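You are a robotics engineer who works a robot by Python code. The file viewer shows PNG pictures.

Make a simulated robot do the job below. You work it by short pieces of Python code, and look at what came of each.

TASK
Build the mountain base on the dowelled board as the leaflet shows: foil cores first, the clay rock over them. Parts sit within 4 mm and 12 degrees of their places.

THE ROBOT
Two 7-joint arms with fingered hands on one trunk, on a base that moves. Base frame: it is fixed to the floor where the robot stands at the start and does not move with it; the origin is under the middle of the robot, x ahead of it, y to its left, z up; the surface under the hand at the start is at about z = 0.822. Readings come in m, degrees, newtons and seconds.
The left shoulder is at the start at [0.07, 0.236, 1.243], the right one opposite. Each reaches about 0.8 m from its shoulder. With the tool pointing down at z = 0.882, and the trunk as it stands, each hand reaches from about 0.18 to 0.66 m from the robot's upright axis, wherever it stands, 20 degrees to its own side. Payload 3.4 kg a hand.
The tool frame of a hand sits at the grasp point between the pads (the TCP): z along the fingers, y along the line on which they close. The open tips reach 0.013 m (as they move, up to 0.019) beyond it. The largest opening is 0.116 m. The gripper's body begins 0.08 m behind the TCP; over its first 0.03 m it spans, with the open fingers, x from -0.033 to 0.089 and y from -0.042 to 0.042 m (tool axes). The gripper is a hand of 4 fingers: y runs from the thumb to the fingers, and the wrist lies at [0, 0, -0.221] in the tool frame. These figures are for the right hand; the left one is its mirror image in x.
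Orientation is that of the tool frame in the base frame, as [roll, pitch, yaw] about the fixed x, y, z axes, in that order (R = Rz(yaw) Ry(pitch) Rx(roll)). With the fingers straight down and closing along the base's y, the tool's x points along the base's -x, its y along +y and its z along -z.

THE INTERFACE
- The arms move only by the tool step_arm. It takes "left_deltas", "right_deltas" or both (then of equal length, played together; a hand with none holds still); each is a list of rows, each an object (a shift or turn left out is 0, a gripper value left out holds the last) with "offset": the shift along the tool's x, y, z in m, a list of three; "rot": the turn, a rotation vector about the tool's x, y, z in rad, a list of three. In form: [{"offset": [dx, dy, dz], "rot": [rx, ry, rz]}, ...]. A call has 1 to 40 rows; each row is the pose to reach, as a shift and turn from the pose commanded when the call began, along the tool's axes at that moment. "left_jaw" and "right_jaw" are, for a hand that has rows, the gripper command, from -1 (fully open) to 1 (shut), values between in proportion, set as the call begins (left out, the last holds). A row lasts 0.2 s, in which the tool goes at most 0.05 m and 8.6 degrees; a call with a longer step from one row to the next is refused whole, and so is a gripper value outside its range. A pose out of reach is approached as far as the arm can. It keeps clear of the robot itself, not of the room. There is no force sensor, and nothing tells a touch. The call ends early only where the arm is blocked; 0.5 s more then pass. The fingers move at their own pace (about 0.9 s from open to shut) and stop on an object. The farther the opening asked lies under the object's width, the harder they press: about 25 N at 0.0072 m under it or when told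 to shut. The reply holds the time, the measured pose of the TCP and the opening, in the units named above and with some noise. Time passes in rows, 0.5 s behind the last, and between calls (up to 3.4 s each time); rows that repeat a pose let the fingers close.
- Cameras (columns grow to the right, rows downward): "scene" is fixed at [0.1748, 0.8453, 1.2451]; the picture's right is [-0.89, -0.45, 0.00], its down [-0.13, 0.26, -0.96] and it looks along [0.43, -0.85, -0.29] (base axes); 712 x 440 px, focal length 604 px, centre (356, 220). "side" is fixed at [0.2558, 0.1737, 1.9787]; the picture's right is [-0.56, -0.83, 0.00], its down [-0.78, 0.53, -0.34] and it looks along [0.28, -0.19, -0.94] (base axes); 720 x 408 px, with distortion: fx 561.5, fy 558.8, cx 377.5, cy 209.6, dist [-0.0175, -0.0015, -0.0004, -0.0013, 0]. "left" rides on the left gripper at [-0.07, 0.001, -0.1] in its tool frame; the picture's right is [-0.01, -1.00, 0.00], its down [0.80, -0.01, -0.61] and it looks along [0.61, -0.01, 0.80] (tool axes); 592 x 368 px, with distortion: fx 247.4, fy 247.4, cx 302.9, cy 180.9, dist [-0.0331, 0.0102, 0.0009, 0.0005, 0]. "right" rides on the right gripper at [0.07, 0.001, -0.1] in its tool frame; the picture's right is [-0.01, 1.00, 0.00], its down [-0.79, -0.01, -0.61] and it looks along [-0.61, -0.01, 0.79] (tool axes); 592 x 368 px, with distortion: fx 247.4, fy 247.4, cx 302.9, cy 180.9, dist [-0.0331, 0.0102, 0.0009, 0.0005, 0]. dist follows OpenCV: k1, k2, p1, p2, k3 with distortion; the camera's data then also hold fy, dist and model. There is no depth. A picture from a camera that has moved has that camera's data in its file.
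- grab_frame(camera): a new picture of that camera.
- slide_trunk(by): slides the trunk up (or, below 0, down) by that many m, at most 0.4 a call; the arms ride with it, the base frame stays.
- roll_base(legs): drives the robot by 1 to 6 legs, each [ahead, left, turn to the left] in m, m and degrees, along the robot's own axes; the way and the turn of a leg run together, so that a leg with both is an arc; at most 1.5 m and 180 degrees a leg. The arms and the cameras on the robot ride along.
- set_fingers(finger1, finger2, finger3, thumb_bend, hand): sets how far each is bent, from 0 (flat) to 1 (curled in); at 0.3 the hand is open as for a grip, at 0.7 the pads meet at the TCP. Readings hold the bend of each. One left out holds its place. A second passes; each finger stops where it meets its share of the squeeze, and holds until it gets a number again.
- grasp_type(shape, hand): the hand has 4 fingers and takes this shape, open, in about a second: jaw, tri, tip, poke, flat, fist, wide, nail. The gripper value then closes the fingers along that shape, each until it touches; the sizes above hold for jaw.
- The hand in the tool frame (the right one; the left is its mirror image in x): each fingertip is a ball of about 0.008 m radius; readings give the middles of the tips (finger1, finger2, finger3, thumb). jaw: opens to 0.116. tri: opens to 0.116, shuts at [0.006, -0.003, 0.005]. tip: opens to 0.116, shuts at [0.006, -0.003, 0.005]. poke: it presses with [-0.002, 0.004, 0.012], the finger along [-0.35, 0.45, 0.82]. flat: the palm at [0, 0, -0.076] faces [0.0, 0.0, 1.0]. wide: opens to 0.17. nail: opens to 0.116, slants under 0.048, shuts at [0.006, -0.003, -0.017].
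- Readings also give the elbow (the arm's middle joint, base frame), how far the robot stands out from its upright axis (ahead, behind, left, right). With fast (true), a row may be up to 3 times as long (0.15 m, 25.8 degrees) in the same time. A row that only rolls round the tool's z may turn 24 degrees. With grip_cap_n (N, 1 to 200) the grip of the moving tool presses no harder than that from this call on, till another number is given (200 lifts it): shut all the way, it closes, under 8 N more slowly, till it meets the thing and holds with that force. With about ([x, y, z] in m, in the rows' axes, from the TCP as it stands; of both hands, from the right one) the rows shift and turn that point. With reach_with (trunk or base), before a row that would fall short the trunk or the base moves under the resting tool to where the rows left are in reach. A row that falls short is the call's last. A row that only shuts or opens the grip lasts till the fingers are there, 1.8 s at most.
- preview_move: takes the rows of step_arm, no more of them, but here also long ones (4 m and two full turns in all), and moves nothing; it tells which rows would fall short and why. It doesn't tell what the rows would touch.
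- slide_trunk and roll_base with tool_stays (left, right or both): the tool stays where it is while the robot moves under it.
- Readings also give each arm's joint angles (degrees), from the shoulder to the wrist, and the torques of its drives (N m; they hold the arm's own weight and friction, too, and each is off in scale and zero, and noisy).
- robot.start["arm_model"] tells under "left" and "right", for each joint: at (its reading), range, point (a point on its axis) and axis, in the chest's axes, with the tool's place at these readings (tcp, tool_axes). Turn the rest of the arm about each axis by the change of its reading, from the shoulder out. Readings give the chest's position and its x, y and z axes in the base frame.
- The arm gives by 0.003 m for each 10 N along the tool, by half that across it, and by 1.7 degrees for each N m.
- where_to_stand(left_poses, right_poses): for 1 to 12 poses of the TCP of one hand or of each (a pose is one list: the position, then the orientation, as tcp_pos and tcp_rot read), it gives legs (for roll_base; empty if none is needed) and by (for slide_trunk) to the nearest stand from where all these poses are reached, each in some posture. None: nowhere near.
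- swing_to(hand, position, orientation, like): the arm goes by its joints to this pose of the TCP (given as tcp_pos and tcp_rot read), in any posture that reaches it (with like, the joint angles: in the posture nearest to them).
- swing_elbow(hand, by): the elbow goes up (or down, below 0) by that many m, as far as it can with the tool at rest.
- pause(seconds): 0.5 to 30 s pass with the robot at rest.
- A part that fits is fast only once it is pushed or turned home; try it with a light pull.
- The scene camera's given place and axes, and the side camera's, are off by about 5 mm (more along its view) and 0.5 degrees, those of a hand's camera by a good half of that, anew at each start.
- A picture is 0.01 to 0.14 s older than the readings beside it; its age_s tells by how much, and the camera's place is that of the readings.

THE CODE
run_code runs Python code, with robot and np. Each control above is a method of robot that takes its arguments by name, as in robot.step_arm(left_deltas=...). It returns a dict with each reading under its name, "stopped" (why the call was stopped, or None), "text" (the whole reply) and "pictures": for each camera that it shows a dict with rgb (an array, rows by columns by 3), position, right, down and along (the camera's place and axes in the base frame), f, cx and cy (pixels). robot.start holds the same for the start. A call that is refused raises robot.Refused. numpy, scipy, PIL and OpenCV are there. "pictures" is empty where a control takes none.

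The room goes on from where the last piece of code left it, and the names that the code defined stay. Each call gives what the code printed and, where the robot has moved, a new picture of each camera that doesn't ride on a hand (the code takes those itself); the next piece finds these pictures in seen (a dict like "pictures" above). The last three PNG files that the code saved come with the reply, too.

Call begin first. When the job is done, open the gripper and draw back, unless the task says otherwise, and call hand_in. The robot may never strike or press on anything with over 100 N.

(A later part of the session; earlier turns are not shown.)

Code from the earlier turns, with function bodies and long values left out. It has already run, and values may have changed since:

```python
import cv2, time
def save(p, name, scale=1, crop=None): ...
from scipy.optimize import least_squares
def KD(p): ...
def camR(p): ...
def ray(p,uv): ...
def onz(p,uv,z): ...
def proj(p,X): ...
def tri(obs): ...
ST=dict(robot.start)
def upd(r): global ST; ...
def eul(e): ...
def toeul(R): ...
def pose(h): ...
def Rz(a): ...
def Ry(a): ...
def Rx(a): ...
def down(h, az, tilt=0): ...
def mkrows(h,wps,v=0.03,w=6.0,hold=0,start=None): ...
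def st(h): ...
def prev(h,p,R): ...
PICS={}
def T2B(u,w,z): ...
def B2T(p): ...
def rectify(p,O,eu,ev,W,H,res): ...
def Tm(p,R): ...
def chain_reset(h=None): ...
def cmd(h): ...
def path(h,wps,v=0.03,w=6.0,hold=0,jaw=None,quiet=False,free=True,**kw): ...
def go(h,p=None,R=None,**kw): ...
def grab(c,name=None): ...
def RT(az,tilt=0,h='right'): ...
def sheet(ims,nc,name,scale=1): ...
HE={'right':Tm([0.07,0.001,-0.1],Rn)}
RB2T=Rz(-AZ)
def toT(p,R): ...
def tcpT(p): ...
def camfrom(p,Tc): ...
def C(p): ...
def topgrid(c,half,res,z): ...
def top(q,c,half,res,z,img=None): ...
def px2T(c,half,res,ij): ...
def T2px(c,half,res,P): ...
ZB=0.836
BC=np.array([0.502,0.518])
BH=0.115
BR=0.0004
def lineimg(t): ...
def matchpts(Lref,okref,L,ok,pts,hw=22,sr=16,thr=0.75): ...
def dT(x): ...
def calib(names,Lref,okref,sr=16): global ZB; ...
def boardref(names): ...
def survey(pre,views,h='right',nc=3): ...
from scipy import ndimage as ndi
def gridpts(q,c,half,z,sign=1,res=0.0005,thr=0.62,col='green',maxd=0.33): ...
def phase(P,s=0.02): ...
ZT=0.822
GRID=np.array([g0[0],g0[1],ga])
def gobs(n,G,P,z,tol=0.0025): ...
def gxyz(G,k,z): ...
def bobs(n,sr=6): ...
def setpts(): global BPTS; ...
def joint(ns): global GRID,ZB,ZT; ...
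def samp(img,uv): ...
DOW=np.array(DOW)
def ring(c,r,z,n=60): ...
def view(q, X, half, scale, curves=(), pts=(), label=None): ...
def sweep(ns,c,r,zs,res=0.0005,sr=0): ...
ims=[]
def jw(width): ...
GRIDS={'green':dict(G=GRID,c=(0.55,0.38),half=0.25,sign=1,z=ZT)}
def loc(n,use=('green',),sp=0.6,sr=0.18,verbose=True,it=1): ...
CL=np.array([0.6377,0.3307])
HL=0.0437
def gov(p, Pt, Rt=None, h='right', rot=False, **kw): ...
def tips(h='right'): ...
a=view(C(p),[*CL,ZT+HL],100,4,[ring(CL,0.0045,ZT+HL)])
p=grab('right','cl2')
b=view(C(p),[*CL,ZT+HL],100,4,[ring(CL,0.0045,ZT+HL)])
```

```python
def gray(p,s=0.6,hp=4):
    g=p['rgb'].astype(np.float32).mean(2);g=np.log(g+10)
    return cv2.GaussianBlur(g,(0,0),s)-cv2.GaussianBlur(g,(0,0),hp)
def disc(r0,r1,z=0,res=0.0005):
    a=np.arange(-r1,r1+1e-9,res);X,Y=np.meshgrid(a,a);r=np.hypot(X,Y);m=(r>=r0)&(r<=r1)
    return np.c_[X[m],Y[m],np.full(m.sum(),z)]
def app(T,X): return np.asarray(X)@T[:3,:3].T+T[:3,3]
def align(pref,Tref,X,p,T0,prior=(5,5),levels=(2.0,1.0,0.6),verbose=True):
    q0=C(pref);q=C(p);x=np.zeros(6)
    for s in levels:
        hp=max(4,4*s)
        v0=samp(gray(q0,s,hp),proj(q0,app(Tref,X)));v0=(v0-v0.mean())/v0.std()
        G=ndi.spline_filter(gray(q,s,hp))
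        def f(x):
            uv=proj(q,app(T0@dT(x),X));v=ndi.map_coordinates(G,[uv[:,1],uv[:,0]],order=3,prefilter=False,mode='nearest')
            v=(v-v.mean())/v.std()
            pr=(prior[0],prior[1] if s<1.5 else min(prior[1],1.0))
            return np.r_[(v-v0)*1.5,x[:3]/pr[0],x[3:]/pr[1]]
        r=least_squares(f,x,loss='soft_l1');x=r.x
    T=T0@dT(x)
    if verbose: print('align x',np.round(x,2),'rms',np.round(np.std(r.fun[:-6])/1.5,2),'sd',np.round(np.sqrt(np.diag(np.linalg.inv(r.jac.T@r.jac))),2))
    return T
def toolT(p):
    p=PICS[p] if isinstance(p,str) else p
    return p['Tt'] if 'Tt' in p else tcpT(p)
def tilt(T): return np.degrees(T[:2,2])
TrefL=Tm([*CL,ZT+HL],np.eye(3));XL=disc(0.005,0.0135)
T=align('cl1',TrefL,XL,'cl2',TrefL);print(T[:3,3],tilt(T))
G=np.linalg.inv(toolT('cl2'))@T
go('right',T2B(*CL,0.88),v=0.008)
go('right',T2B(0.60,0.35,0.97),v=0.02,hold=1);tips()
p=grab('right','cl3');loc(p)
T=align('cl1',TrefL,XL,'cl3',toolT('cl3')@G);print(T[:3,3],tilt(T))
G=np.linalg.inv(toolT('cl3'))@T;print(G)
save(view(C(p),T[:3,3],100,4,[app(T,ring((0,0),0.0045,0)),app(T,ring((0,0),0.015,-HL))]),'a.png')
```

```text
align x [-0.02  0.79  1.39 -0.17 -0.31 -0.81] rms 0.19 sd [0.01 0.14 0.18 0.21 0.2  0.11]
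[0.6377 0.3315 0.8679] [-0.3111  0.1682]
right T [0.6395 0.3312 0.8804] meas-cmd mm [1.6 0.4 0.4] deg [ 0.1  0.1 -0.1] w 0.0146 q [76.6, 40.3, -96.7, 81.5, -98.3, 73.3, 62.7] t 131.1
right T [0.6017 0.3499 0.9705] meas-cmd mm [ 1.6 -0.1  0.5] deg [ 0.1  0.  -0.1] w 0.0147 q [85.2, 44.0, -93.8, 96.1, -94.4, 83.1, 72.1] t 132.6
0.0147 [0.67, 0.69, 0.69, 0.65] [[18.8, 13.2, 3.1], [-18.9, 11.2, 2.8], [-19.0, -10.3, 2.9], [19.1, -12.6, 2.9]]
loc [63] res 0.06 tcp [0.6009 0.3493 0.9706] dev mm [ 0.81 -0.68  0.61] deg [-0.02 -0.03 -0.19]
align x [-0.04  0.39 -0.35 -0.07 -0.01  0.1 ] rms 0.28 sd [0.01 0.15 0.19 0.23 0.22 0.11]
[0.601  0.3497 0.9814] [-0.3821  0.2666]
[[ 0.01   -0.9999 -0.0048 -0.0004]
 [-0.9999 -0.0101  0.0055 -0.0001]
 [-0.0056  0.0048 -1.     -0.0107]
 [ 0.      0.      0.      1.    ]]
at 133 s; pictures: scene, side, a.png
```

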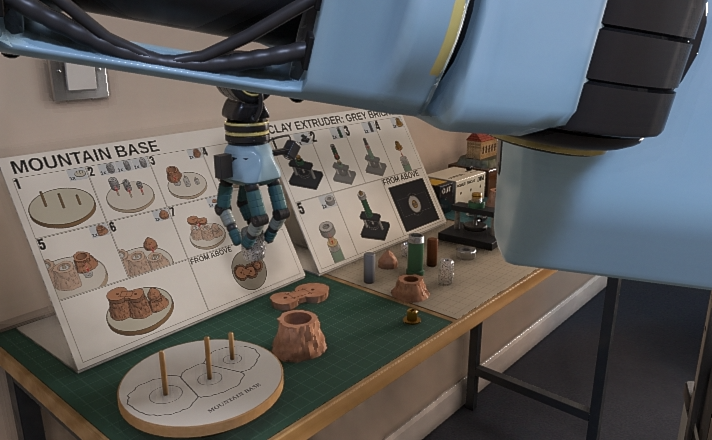

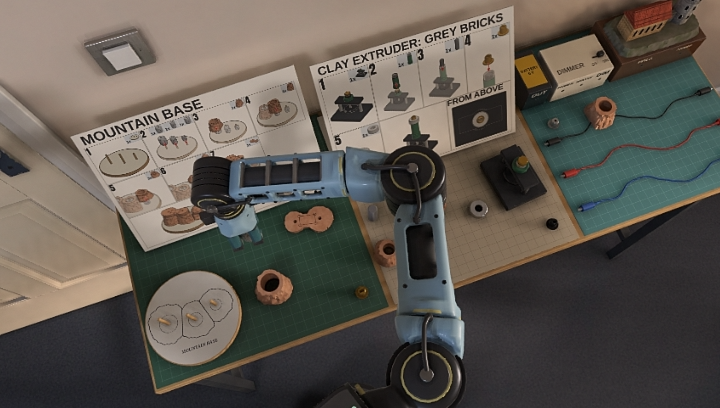

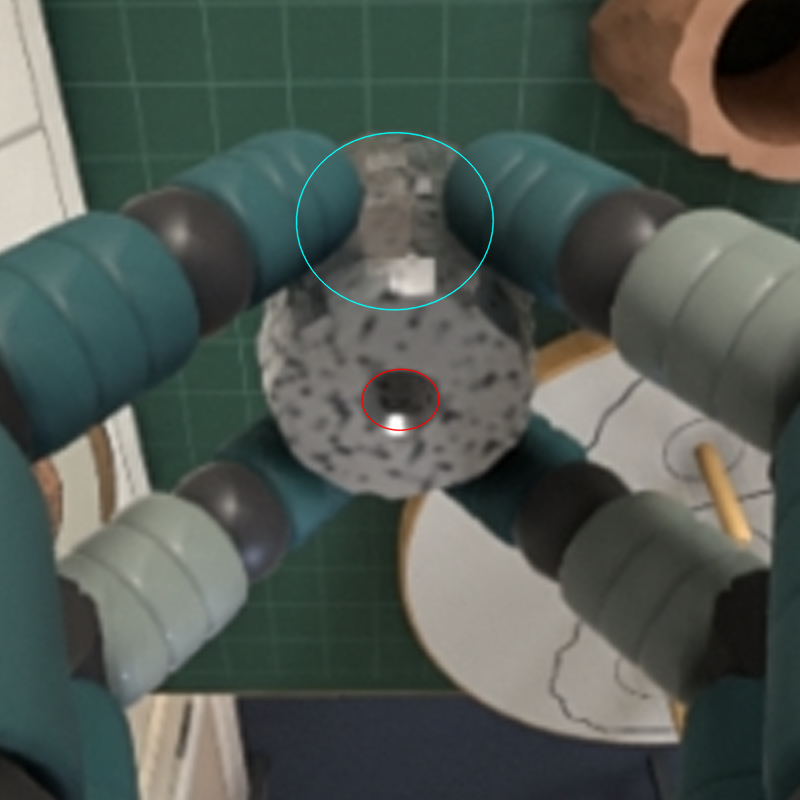

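```python
def upright(T):
    yaw=np.degrees(np.arctan2(T[1,0]-T[0,1],T[0,0]+T[1,1]));return yaw
def servo(p,G,Tgoal,rot=True,**kw):
    Tt=Tgoal@np.linalg.inv(G)
    return gov(p,Tt[:3,3],Tt[:3,:3],rot=rot,**kw)
def scene_crop(X,half=45,scale=8,cam='scene'):
    s=grab(cam);return view(C(s),X,half,scale)
yawL=upright(T)
Tg=Tm([*DOW[0],ZB+0.056+HL+0.012],Rz(yawL))
servo(PICS['cl3'],G,Tg,rot=False,hold=1)
p=grab('right','cl4');loc(p,('board','green'))
T=align('cl1',TrefL,XL,'cl4',toolT('cl4')@G);G=np.linalg.inv(toolT('cl4'))@T
print('top',T[:3,3],'tilt',tilt(T),'bottom-dowel mm',(app(T,[0,0,-HL])-[*DOW[0],ZB+0.056])*1e3)
a=view(C(p),T[:3,3],100,3.6,[app(T,ring((0,0),0.0045,0)),ring(DOW[0],0.0179,ZB),ring(DOW[1],0.003,ZB+0.056)])
sheet([a,scene_crop([*DOW[0],ZB+0.06])],2,'a.png')
```

```text
right T [0.5063 0.5609 0.9579] meas-cmd mm [ 0.1 -0.5  0.4] deg [ 0.  -0.2  0. ] w 0.0152 q [82.3, 4.4, -93.0, 73.7, -96.4, 84.0, 89.5] t 135.0
loc [16, 23] res 0.06 tcp [0.5065 0.561  0.9572] dev mm [ 0.35 -0.49 -0.23] deg [-0.05 -0.17 -0.01]
align x [ 0.37 -0.02  0.38 -0.41  0.74  0.12] rms 0.22 sd [0.01 0.14 0.19 0.22 0.21 0.11]
top [0.507  0.5613 0.9683] tilt [0.5632 0.4365] bottom-dowel mm [-0.5107 -0.1865 11.6172]
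at 135 s; pictures: scene, side, a.png
```

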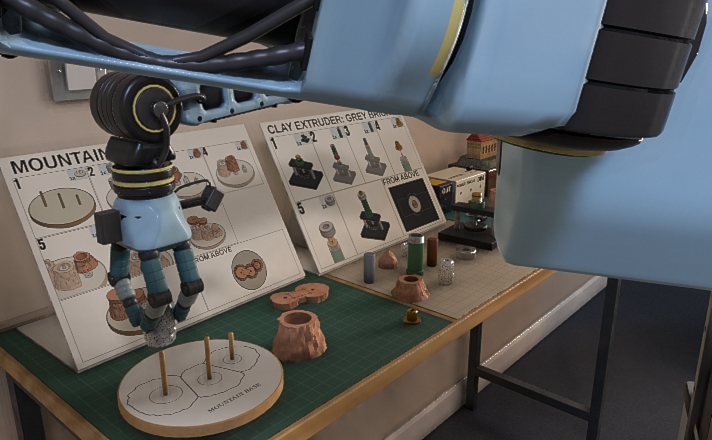

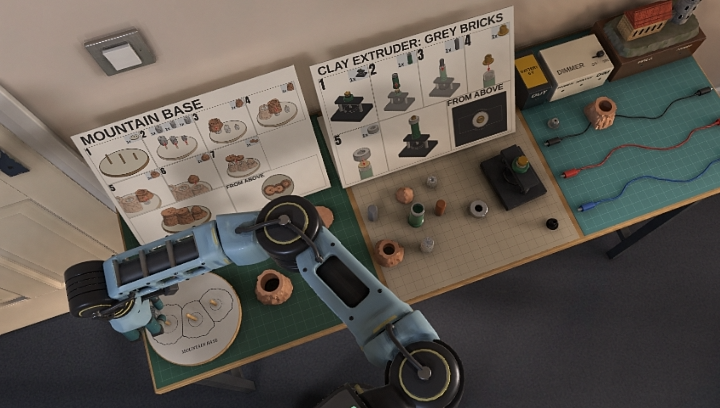

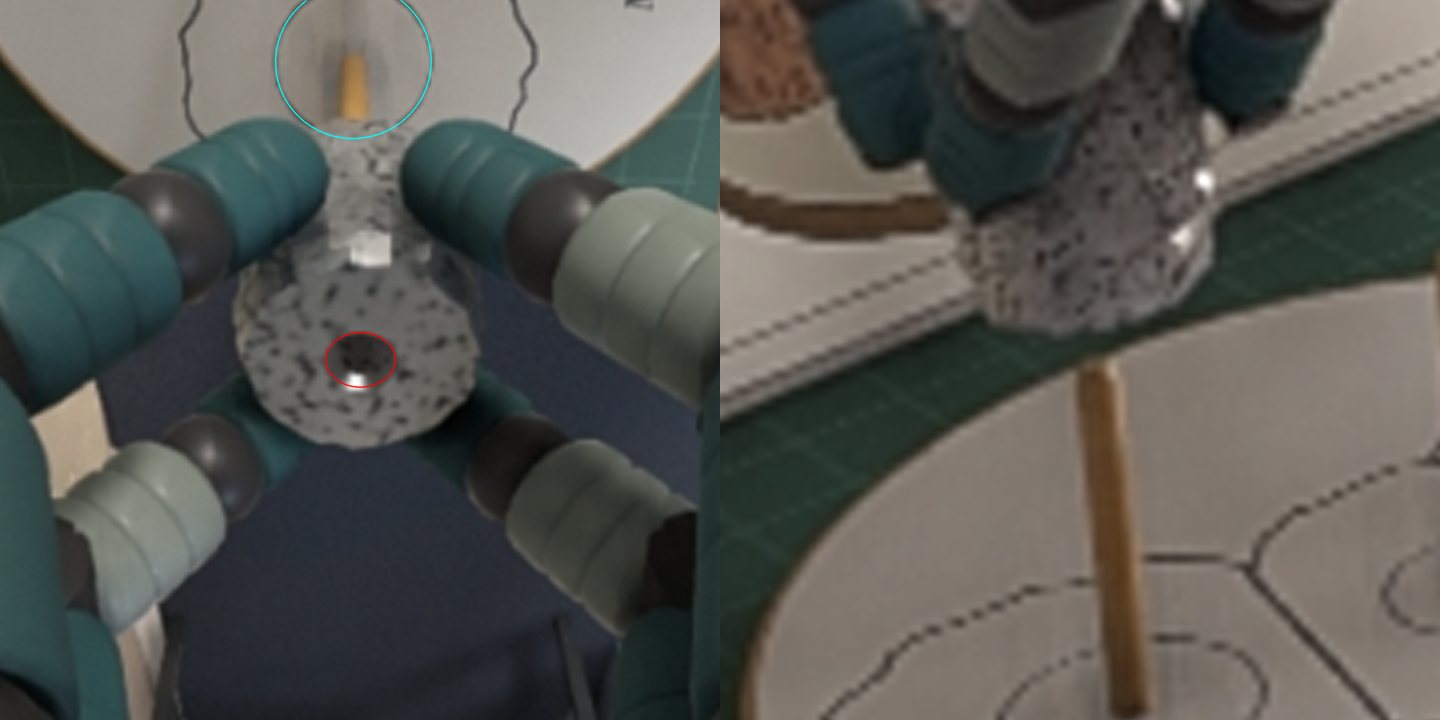

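```python
def step_down(name,ref,Tref,X,H,goal_xy,yaw,zbot,v=0.004,use=('board','green'),rot=False):
    global p,G,T
    Tg=Tm([*goal_xy,zbot+H],Rz(yaw))
    Tt=Tg@np.linalg.inv(G)
    if rot: servo(p,G,Tg,rot=True,v=v,hold=1)
    else:
        # keep the tool's orientation; put the middle of the part on the goal line
        mid=app(T,[0,0,-H/2]);d=np.array([*goal_xy,zbot+H/2])-mid
        gov(p,p['Tt'][:3,3]+d,None,v=v,hold=1)
    p=grab('right',name);loc(p,use)
    T=align(ref,Tref,X,name,toolT(name)@G);G1=np.linalg.inv(toolT(name))@T
    print('  slip mm',np.round((G1[:3,3]-G[:3,3])*1e3,1),'tilt',np.round(tilt(T),1),'yaw',round(upright(T),1),'bottom mm',np.round((app(T,[0,0,-H])-[*goal_xy,ZB])*1e3,1))
    G=G1
    return view(C(p),T[:3,3],130,2.2,[app(T,ring((0,0),0.0045,0))])
ims=[]
for i,zb in enumerate([0.058,0.050]):
    ims.append(step_down(f'cl{5+i}','cl1',TrefL,XL,HL,DOW[0],yawL,ZB+zb));ims.append(scene_crop([*DOW[0],ZB+0.05],52,5.5))
sheet(ims,2,'a.png')
```

```text
right T [0.5069 0.5604 0.9488] meas-cmd mm [ 0.4 -1.   0.8] deg [-0.  -0.2  0. ] w 0.0143 q [81.5, 4.4, -93.6, 73.2, -97.0, 83.1, 89.3] t 137.4
loc [17, 22] res 0.05 tcp [0.5069 0.5608 0.9483] dev mm [ 0.42 -0.6   0.34] deg [-0.04 -0.19  0.02]
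align x [-0.14  0.06 -0.16 -0.33 -0.45  0.21] rms 0.22 sd [0.01 0.15 0.19 0.22 0.21 0.11]
  slip mm [-0.1  0.1  0.2] tilt [0.1 0.7] yaw -0.4 bottom mm [ 0.1 -0.5 58.5]
right T [0.5049 0.5611 0.9403] meas-cmd mm [-1.3 -0.5  0.7] deg [-0.  -0.2 -0. ] w 0.0139 q [80.7, 4.1, -94.2, 72.5, -97.5, 82.3, 89.0] t 138.8
loc [15, 22] res 0.06 tcp [0.5069 0.5611 0.9395] dev mm [ 0.7  -0.44 -0.06] deg [-0.07 -0.18 -0.03]
align x [ 0.12 -0.13 -0.01  0.7   0.7   0.14] rms 0.23 sd [0.01 0.15 0.19 0.23 0.21 0.11]
  slip mm [ 0.1 -0.1  0. ] tilt [0.8 0.1] yaw -0.3 bottom mm [-0.3  0.2 49.7]
at 139 s; pictures: scene, side, a.png
```

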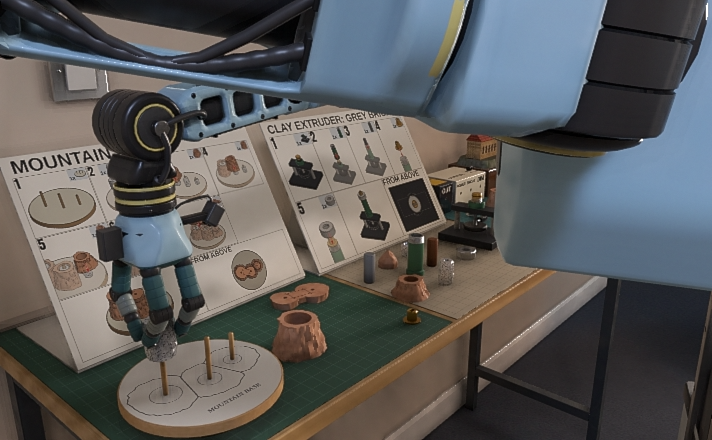

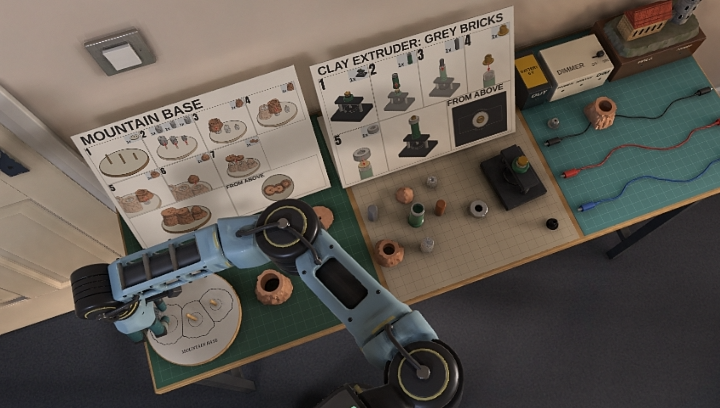

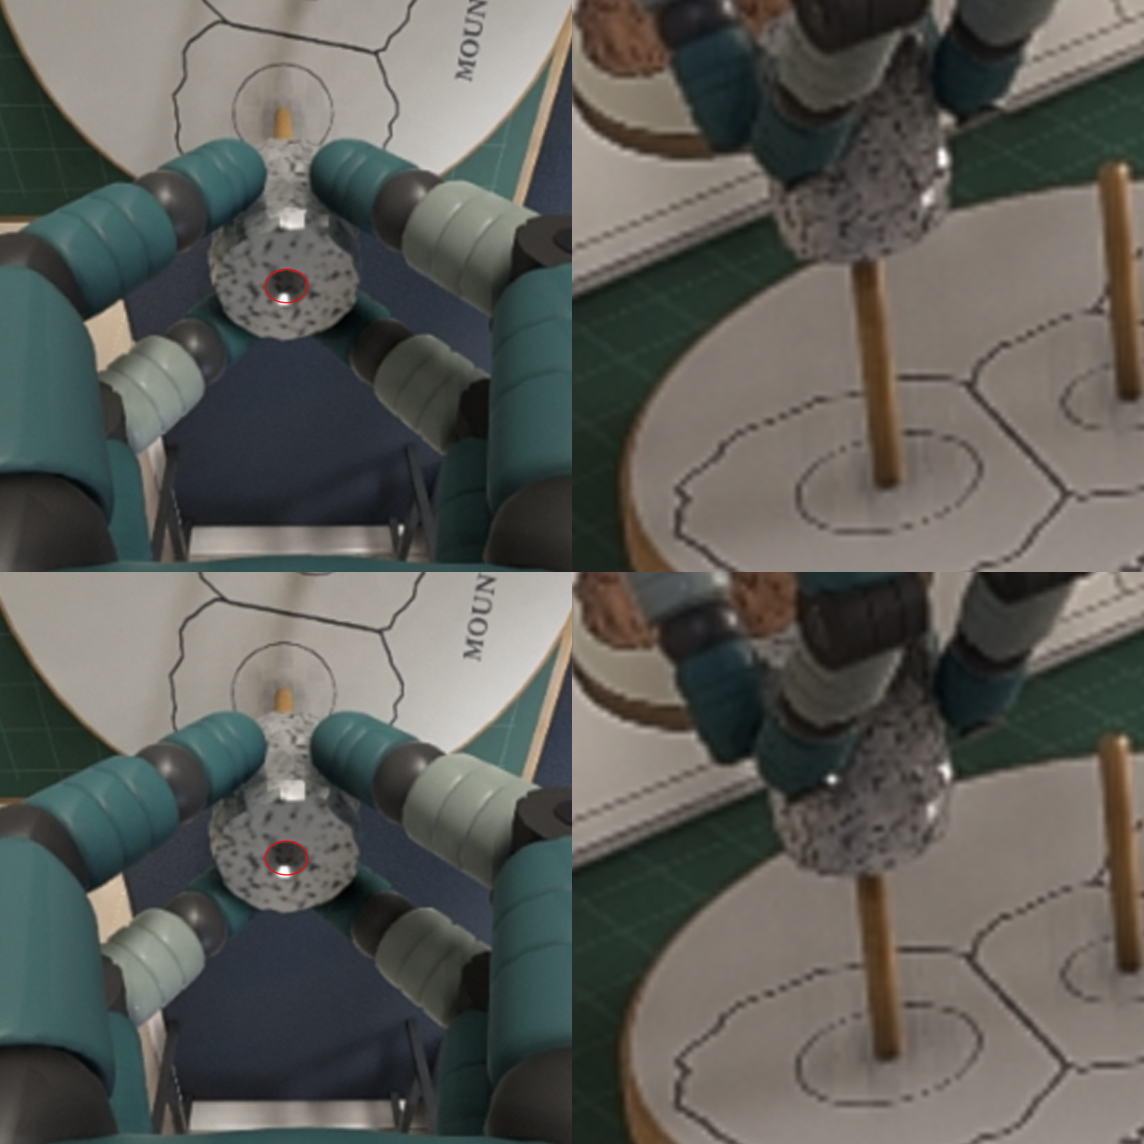

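```python
ims=[]
for i,zb in enumerate([0.032,0.014,0.0]):
    G0=G.copy()
    ims.append(step_down(f'cl{7+i}','cl1',TrefL,XL,HL,DOW[0],yawL,ZB+zb))
    if np.linalg.norm(G[:3,3]-G0[:3,3])>0.002: print('slip!');break
ims.append(scene_crop([*DOW[0],ZB+0.03],52,5.5))
sheet(ims,2,'a.png')
```

```text
right T [0.5072 0.5615 0.9217] meas-cmd mm [ 0.9  0.1 -0.2] deg [-0.  -0.2 -0. ] w 0.0134 q [79.1, 3.7, -95.2, 71.2, -98.5, 80.6, 88.5] t 140.7
loc [15, 21] res 0.06 tcp [0.5076 0.5606 0.9222] dev mm [ 1.22 -0.76  0.29] deg [-0.04 -0.17 -0.02]
align x [-0.07  0.15 -0.12 -0.38 -0.14  0.05] rms 0.23 sd [0.01 0.15 0.19 0.22 0.21 0.11]
  slip mm [-0.1  0.1  0.1] tilt [0.7 0.4] yaw -0.3 bottom mm [ 0.4 -0.5 32.2]
right T [0.5062 0.5607 0.9043] meas-cmd mm [ 0.4 -0.9  0.6] deg [-0.  -0.3 -0. ] w 0.0141 q [77.4, 2.9, -96.4, 69.8, -99.7, 78.8, 88.3] t 142.5
loc [13, 20] res 0.05 tcp [0.5062 0.5608 0.9037] dev mm [ 0.38 -0.76 -0.01] deg [-0.07 -0.23 -0.03]
align x [-0.07 -0.1   0.15  0.42 -0.8  -0.21] rms 0.3 sd [0.02 0.16 0.2  0.24 0.22 0.12]
  slip mm [ 0.1  0.1 -0.2] tilt [-0.2  0. ] yaw -0.5 bottom mm [-0.4  0.  13.9]
right T [0.5068 0.5621 0.8904] meas-cmd mm [0.4 0.5 0.5] deg [-0.  -0.2 -0. ] w 0.0136 q [76.1, 2.3, -97.1, 67.9, -100.3, 77.4, 87.3] t 144.2
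loc [12, 19] res 0.05 tcp [0.5074 0.5612 0.8899] dev mm [ 1.03 -0.4   0.06] deg [-0.09 -0.16  0.  ]
align x [-0.07  0.18 -0.12 -0.23  0.82  0.26] rms 0.63 sd [0.02 0.16 0.2  0.24 0.23 0.13]
  slip mm [-0.2  0.1  0.1] tilt [0.7 0.2] yaw -0.2 bottom mm [0.1 0.4 0. ]
at 144 s; pictures: scene, side, a.png
```

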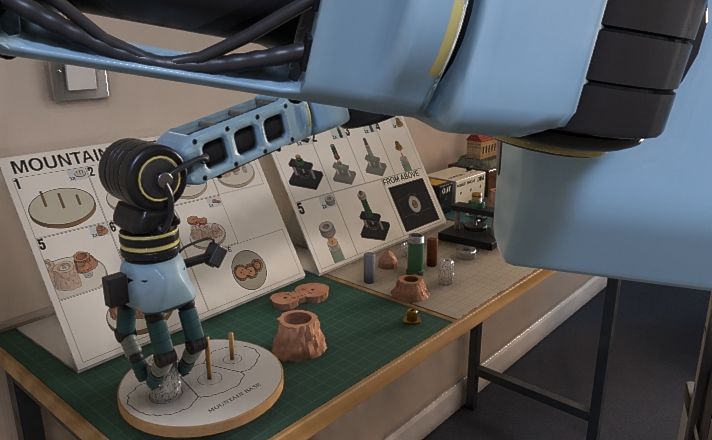

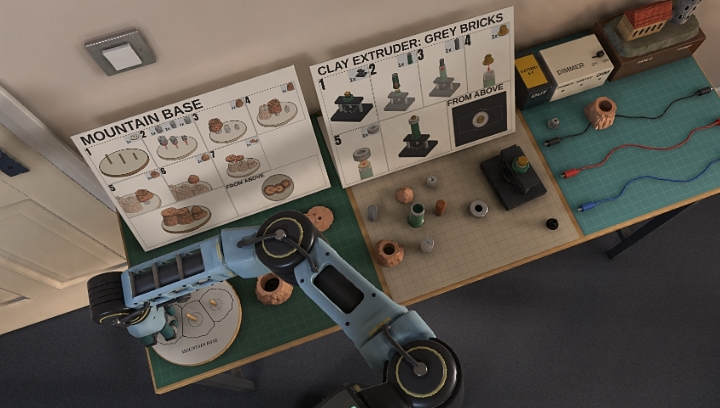

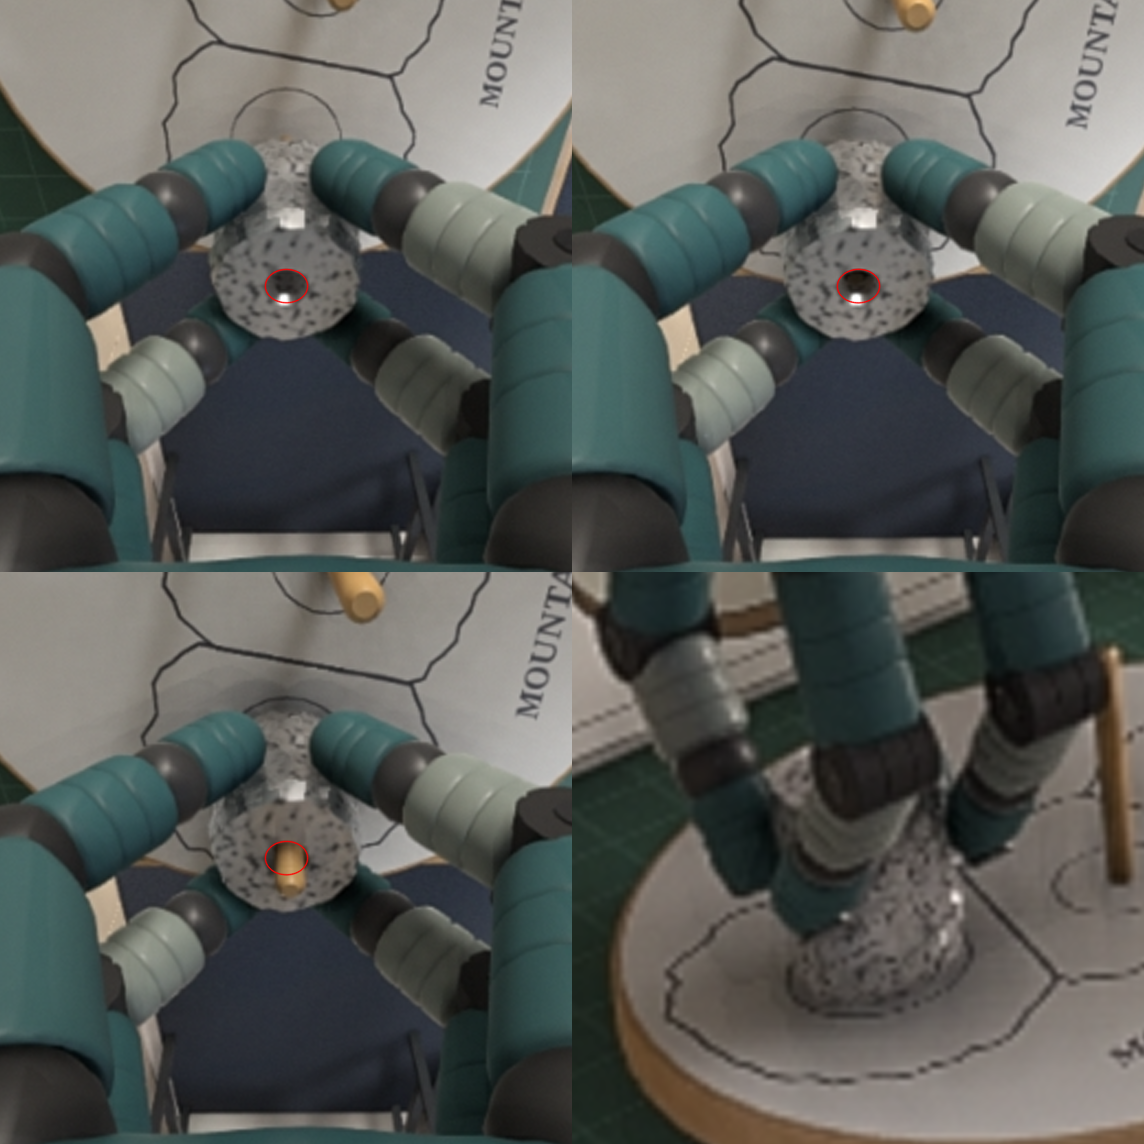

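```python
def rel(d,h='right',**kw):
    pc,Rc=cmd(h);return go(h,pc+T2B(*d),None,**kw)
rel([0,0,-0.001],hold=1,free=False)
go('right',jaw=jw(0.045),hold=4,free=False);tips()
rel([0,0,0.07],v=0.012)
go('right',T2B(0.505,0.50,0.97),RT(90),hold=1,jaw=-1)
p=grab('right','cl10');loc(p,('board','green'))
a=view(C(p),[*DOW[0],ZB+0.03],70,4,[ring(DOW[0],0.0045,ZB+HL),ring(DOW[0],0.015,ZB+HL)])
sheet([a,scene_crop([*DOW[0],ZB+0.03],40,7)],2,'a.png')
go('right',T2B(0.52,0.25,1.02),RT(90),w=8)
survey('t',[(0.51,0.13,0.98,90,-10),(0.50,0.04,0.98,90,-10),(0.58,0.02,0.98,90,-10),(0.59,-0.04,0.98,90,0),(0.58,0.0,0.98,30,0),(0.50,0.08,0.98,30,0),(0.48,0.08,0.98,170,-5),(0.57,0.0,0.98,170,-10),(0.56,0.05,0.98,250,0)])
```

```text
right T [0.5071 0.5614 0.8897] meas-cmd mm [ 0.7 -0.2  0.8] deg [-0.  -0.2 -0. ] w 0.0134 q [76.0, 2.3, -97.1, 68.0, -100.4, 77.4, 87.5] t 145.2
right T [0.5061 0.5603 0.888 ] meas-cmd mm [-0.3 -1.4 -0.9] deg [-0.  -0.2 -0. ] w 0.0449 q [75.9, 2.2, -97.2, 67.8, -100.4, 77.3, 87.4] t 147.4
0.0449 [0.54, 0.54, 0.54, 0.55] [[18.8, 31.5, 4.7], [-19.5, 31.5, 4.9], [-19.0, -31.4, 5.0], [18.4, -31.0, 4.7]]
right T [0.5057 0.5606 0.9579] meas-cmd mm [-0.6 -1.  -0.9] deg [-0.  -0.1 -0. ] w 0.0449 q [82.4, 4.6, -92.9, 73.8, -96.4, 84.1, 89.5] t 149.2
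right T [0.5045 0.4995 0.9722] meas-cmd mm [-0.5 -0.5  2. ] deg [-0.  -0.2 -0.3] w 0.1161 q [84.0, 17.7, -93.8, 90.7, -96.2, 84.5, 93.2] t 150.4
loc [38, 22] res 0.05 tcp [0.5048 0.4995 0.9707] dev mm [-0.16 -0.44  0.53] deg [-0.02 -0.15 -0.19]
right T [0.5204 0.2508 1.0206] meas-cmd mm [0.3 0.7 0.5] deg [-0.1 -0.1 -0.3] w 0.1161 q [87.3, 70.5, -89.4, 126.1, -92.2, 89.1, 75.4] t 153.4
right T [0.509  0.1304 0.9793] meas-cmd mm [-0.9  0.4 -0.6] deg [-0.  0.  0.] w 0.1161 q [81.4, 87.7, -92.9, 130.4, -102.5, 90.3, 63.0] t 155.1
right T [0.4991 0.0408 0.9814] meas-cmd mm [-0.7  0.8  1.2] deg [0. 0. 0.] w 0.1161 q [80.4, 105.3, -92.2, 130.2, -102.7, 86.7, 45.7] t 156.6
right T [0.5793 0.02   0.9803] meas-cmd mm [-0.6 -0.   0.1] deg [ 0.   0.1 -0. ] w 0.1161 q [80.0, 93.5, -89.3, 110.3, -100.8, 87.0, 37.3] t 158.1
right T [ 0.5897 -0.04    0.9798] meas-cmd mm [-0.2 -0.  -0.3] deg [-0.3  0.1  0.2] w 0.1161 q [79.2, 99.1, -89.0, 97.8, -89.9, 80.2, 18.1] t 159.8
right T [0.5818 0.0005 0.9794] meas-cmd mm [ 1.5  0.4 -0.6] deg [-0.2  0.2  0.4] w 0.1161 q [76.4, 98.6, -85.8, 104.9, -90.7, 80.7, 85.7] t 161.8
right T [0.5008 0.0805 0.9808] meas-cmd mm [0.7 0.5 0.6] deg [-0.2  0.2  0.3] w 0.1161 q [71.9, 105.2, -82.9, 130.4, -93.3, 79.3, 105.0] t 165.6
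right T [0.4804 0.0811 0.9798] meas-cmd mm [ 0.4  1.  -0.2] deg [-0.1 -0.2 -0.1] w 0.1161 q [67.9, 112.5, -80.1, 139.4, -97.3, 74.2, -31.5] t 169.7
right T [ 0.5706 -0.0003  0.9801] meas-cmd mm [ 0.5 -0.3  0.1] deg [-0.   0.3 -0. ] w 0.1161 q [69.3, 107.9, -80.6, 116.9, -95.7, 70.5, -49.3] t 171.4
right T [0.5598 0.0506 0.9799] meas-cmd mm [-0.2  0.5 -0.1] deg [-0.1  0.1 -0. ] w 0.1161 q [65.3, 98.5, -73.9, 114.8, -90.4, 81.1, -123.7] t 174.0
at 174 s; pictures: scene, side, a.png, sheet.png
```

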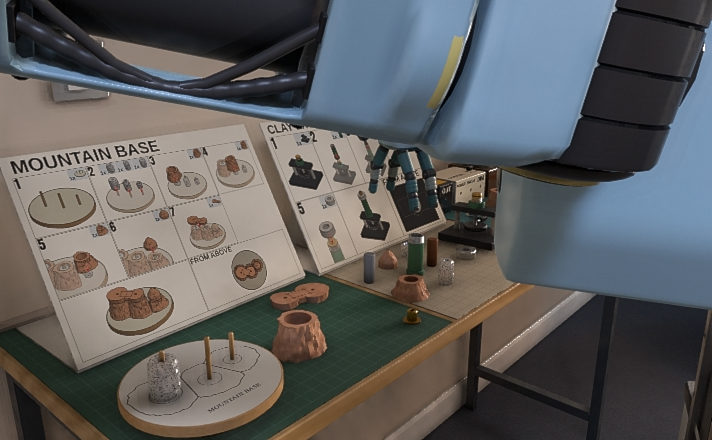

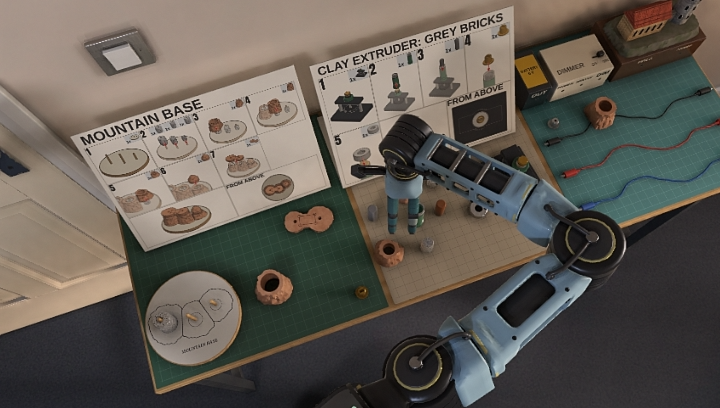

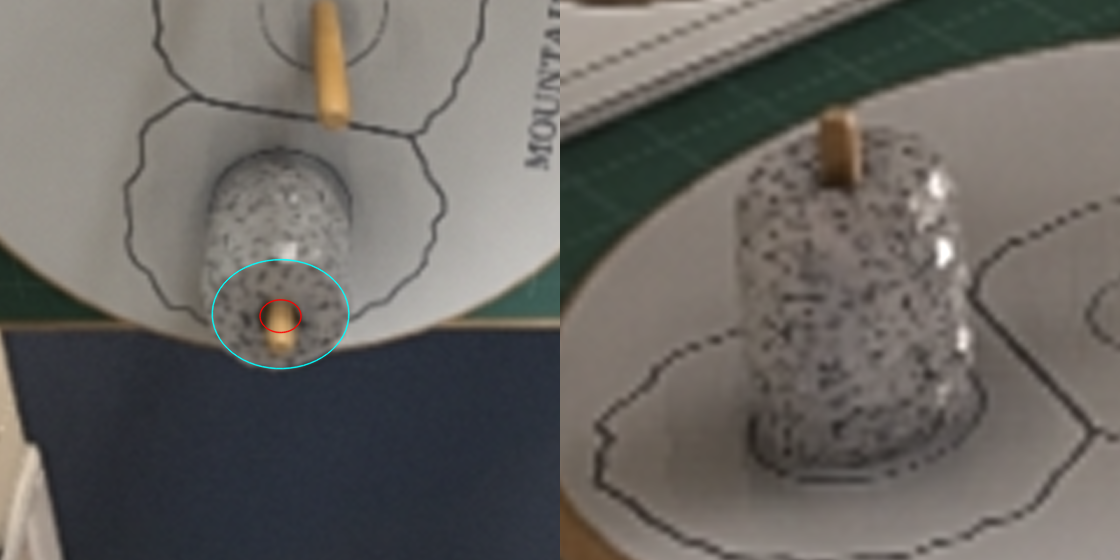

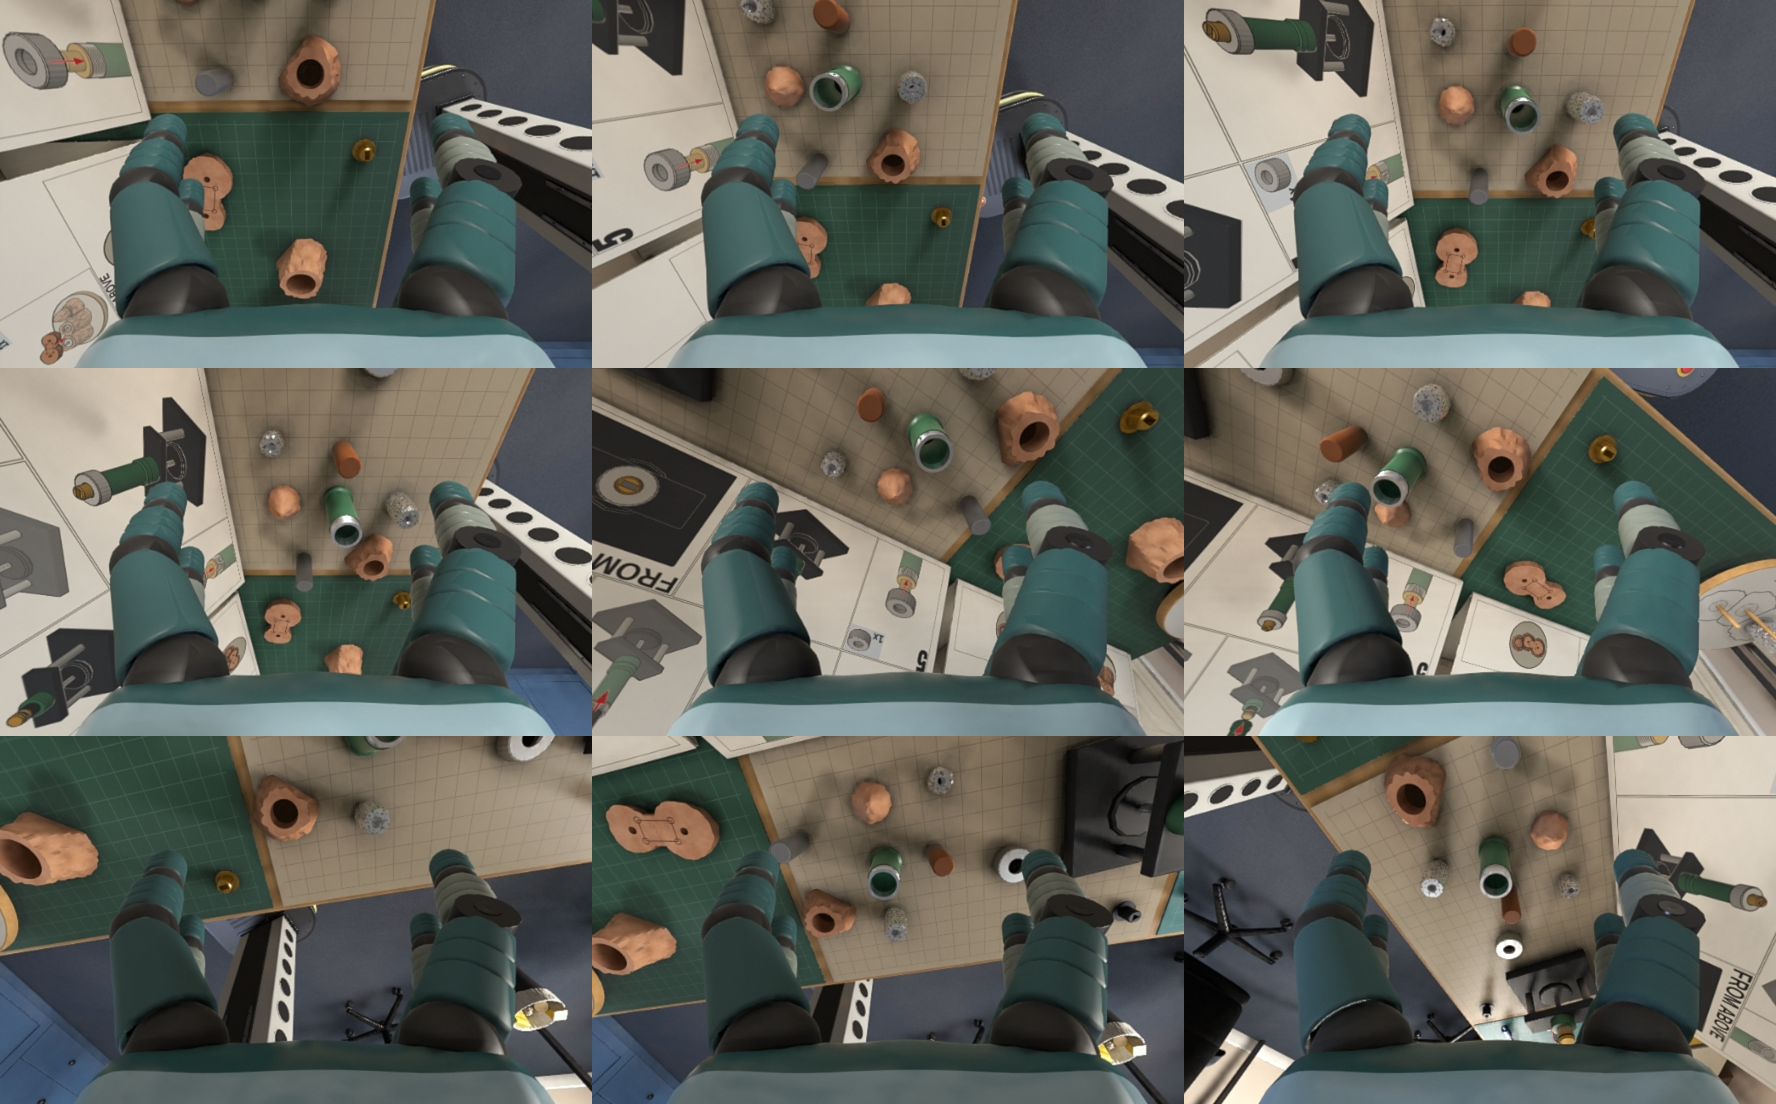

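```python
tn=[f't{i}' for i in range(9)]
A=np.vstack([gridpts(C(n),(0.55,-0.05),0.2,ZT,sign=-1,thr=0.72,col='tan') for n in tn])
best=max((phase(A@Rz(a)[:2,:2])[1].mean(),a) for a in np.arange(-1,1,0.02));print(len(A),best)
g0=phase(A@Rz(best[1])[:2,:2])[0]*1e-3
GRIDS['tan']=dict(G=np.r_[g0,best[1]],c=(0.55,-0.05),half=0.2,sign=-1,z=ZT)
for n in tn: loc(n,('green','tan'))
def shp(i,x,y): return (C(f't{i}'),(x-592*(i%3),y-368*(i//3)))
OB={}
for k,o in dict(coreM=[(1,913,88),(2,1588,108),(3,406,512),(5,1430,404),(6,375,819),(7,896,929),(8,1432,887)],
  coreS=[(2,1442,32),(3,271,445),(4,833,465),(7,939,781),(8,1569,885)],
  barrel=[(1,829,89),(2,1520,115),(3,346,533),(4,932,451),(5,1392,488),(7,884,880),(8,1496,882)],
  orange=[(2,1523,43),(3,348,466),(4,870,406),(7,941,863)],
  grey=[(0,208,82),(1,809,178),(2,1479,195),(4,980,523),(7,781,853),(8,1507,753)],
  rockS=[(0,310,73),(1,893,163),(2,1557,180),(4,1034,436),(5,1501,467),(6,283,812),(7,823,920),(8,1411,798)],
  peak=[(1,781,88),(2,1455,105),(3,282,505),(4,893,487),(7,871,803),(8,1552,833)]).items():
    X,e=tri([shp(*a) for a in o]);OB[k]=X;print(k,X,'h',round(X[2]-ZT,4),np.abs(e).max())
ns=['t1','t2','t3','t5','t6','t7']
zM=sweep(ns,OB['coreM'][:2],0.011,np.arange(0.855,0.88,0.0005))
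a=[top(C(n),OB['coreM'][:2],0.02,0.00014,zM) for n in ns]
ns=['t2','t3','t4','t7','t8']
zS=sweep(ns,OB['coreS'][:2],0.009,np.arange(0.84,0.865,0.0005))
b=[top(C(n),OB['coreS'][:2],0.02,0.00014,zS) for n in ns]
sheet(a+b,6,'a.png')
ns=['t0','t1','t2','t4','t5','t6','t7','t8']
zR=sweep(ns,OB['rockS'][:2],0.022,np.arange(0.84,0.865,0.0005))
sheet([top(C(n),OB['rockS'][:2],0.045,0.0002,zR) for n in ns],4,'b.png')
```

```text
612 (np.float64(0.9432846716304208), np.float64(-0.3399999999999994))
loc [84, 41] res 0.25 tcp [0.509  0.1305 0.9802] dev mm [-0.88  0.54  0.33] deg [0.01 0.06 0.24]
loc [36, 67] res 0.17 tcp [0.4998 0.0412 0.9811] dev mm [-0.04  1.13  0.84] deg [-0.22  0.07  0.17]
loc [25, 78] res 0.13 tcp [0.5799 0.021  0.9815] dev mm [-0.05  0.99  1.35] deg [-0.12  0.09  0.14]
loc [79] res 0.09 tcp [ 0.5904 -0.04    0.9799] dev mm [ 0.44 -0.02 -0.18] deg [-0.25  0.15  0.13]
loc [22, 77] res 0.12 tcp [0.581  0.0004 0.9797] dev mm [ 0.67  0.32 -0.34] deg [-0.3   0.13  0.32]
loc [61, 67] res 0.15 tcp [0.5    0.0806 0.981 ] dev mm [-0.    0.58  0.88] deg [-0.31  0.17  0.48]
loc [58, 71] res 0.15 tcp [0.4799 0.0807 0.9798] dev mm [-0.09  0.67 -0.21] deg [-0.2  -0.01  0.12]
loc [14, 113] res 0.12 tcp [0.5707 0.0002 0.9805] dev mm [0.68 0.16 0.49] deg [-0.29  0.41  0.07]
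loc [5, 99] res 0.07 tcp [0.5611 0.0509 0.9807] dev mm [1.12 0.84 0.72] deg [-0.15  0.11  0.03]
coreM [0.4853 0.0154 0.8576] h 0.0348 2.4
coreS [ 0.6218 -0.0491  0.8379] h 0.0151 0.9
barrel [0.5534 0.0146 0.8909] h 0.0681 3.0
orange [ 0.5529 -0.039   0.8694] h 0.0466 1.3
grey [0.5906 0.1006 0.8717] h 0.0489 3.2
rockS [0.5041 0.096  0.8465] h 0.0237 1.8
peak [0.615  0.0162 0.8342] h 0.0114 1.8
best z 0.8664999999999987 h 0.04370884941212927 0.54827017
best z 0.8474999999999991 h 0.024708849412129696 0.5918973
best z 0.8504999999999988 h 0.027708849412129366 0.85624534
at 174 s; pictures: a.png, b.png
```

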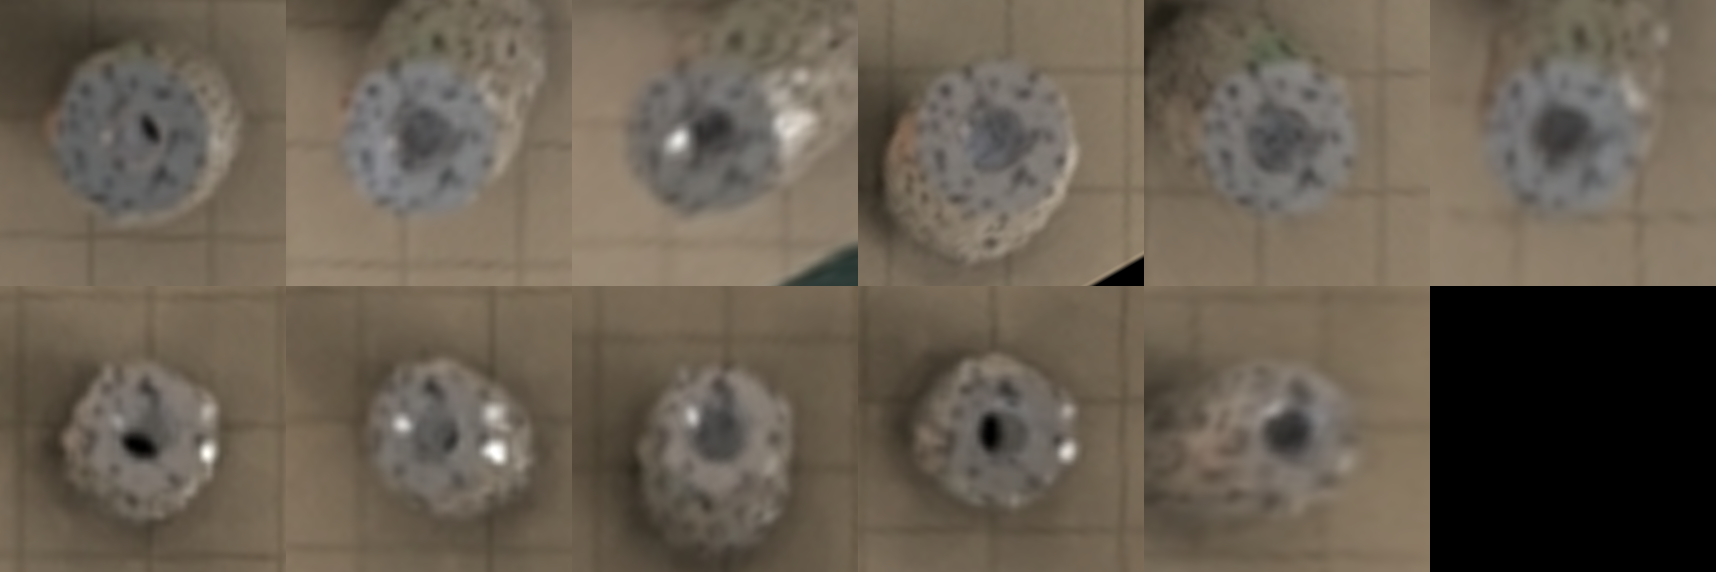

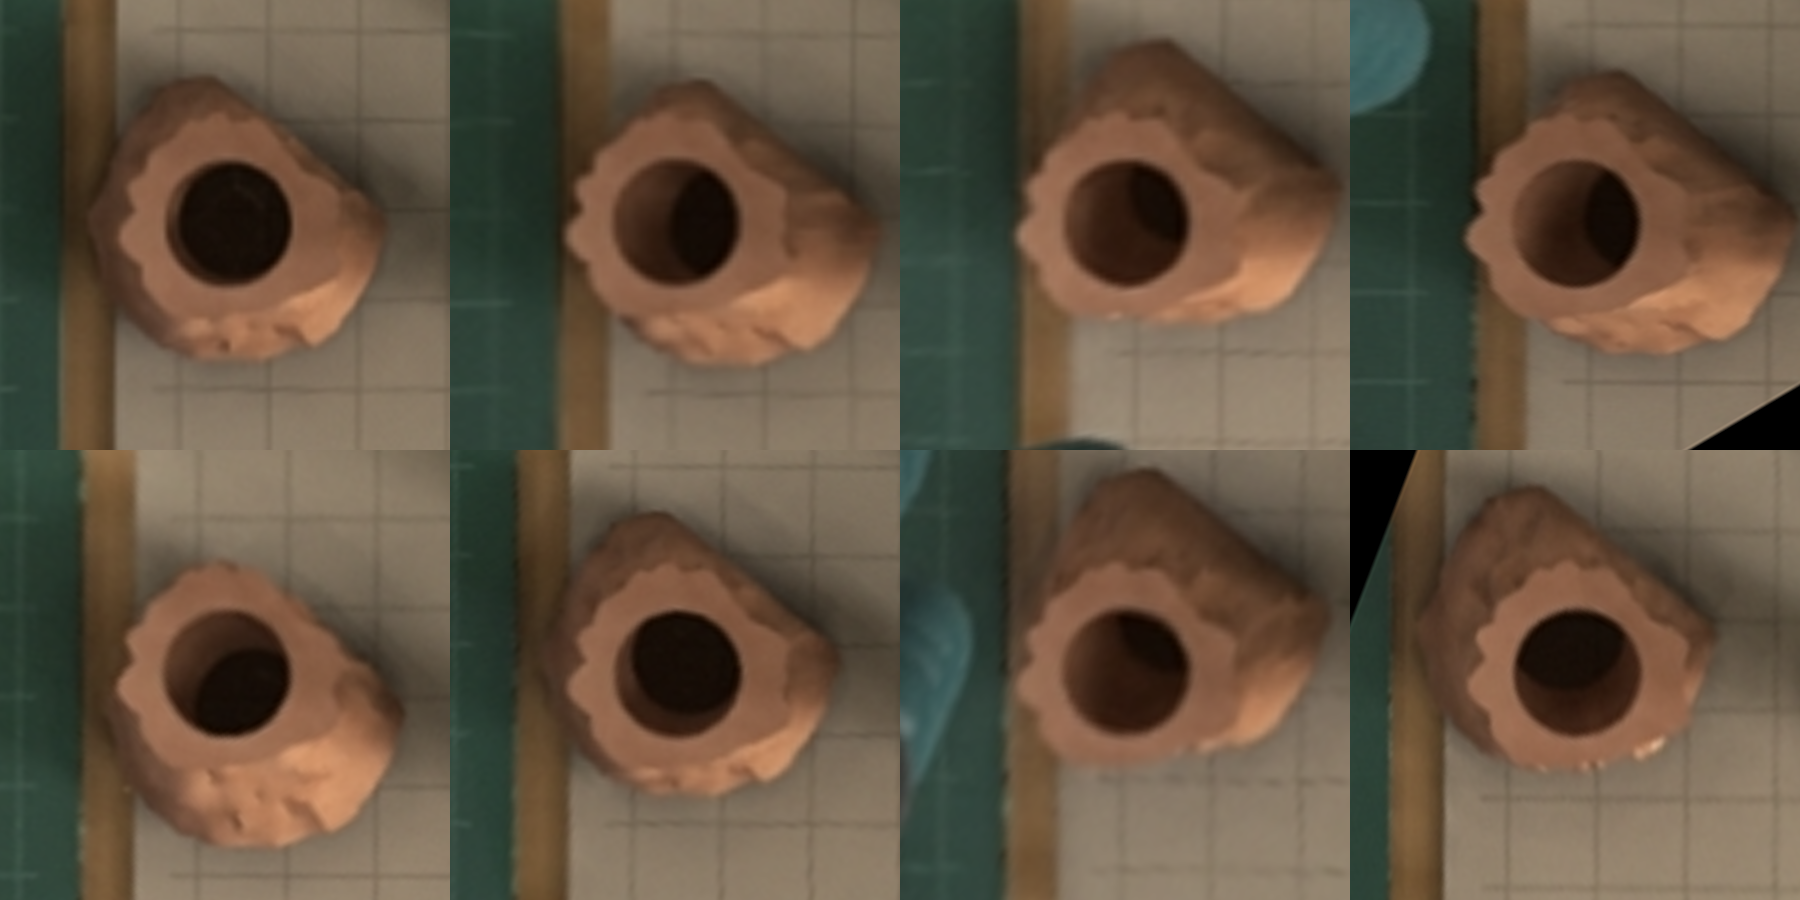

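```python
qh=camfrom(PICS['t0'],HE['right'])
def onx(uv,x):
    d=ray(qh,uv)[0];o=qh['position'];return (o+d*(x-o[0])/d[0])*1e3
for lab,pts in dict(open=[(448,131),(456,145),(487,174),(460,298)],w35=[(363,128),(388,143),(458,172),(458,295)],shut=[(319,128),(343,138),(419,163),(440,292)]).items():
    print(lab,[np.round(onx(q,0.019)[1:],0).tolist() for q in pts])
save(PICS['cl1'],'a.png',2);save(PICS['cl7'],'b.png',2)
```

```text
open [[66.0, 1.0], [63.0, -12.0], [63.0, -33.0], [31.0, -77.0]]
w35 [[27.0, 5.0], [34.0, -10.0], [54.0, -32.0], [31.0, -77.0]]
shut [[6.0, 5.0], [16.0, -5.0], [42.0, -26.0], [27.0, -76.0]]
at 174 s; pictures: a.png, b.png
```

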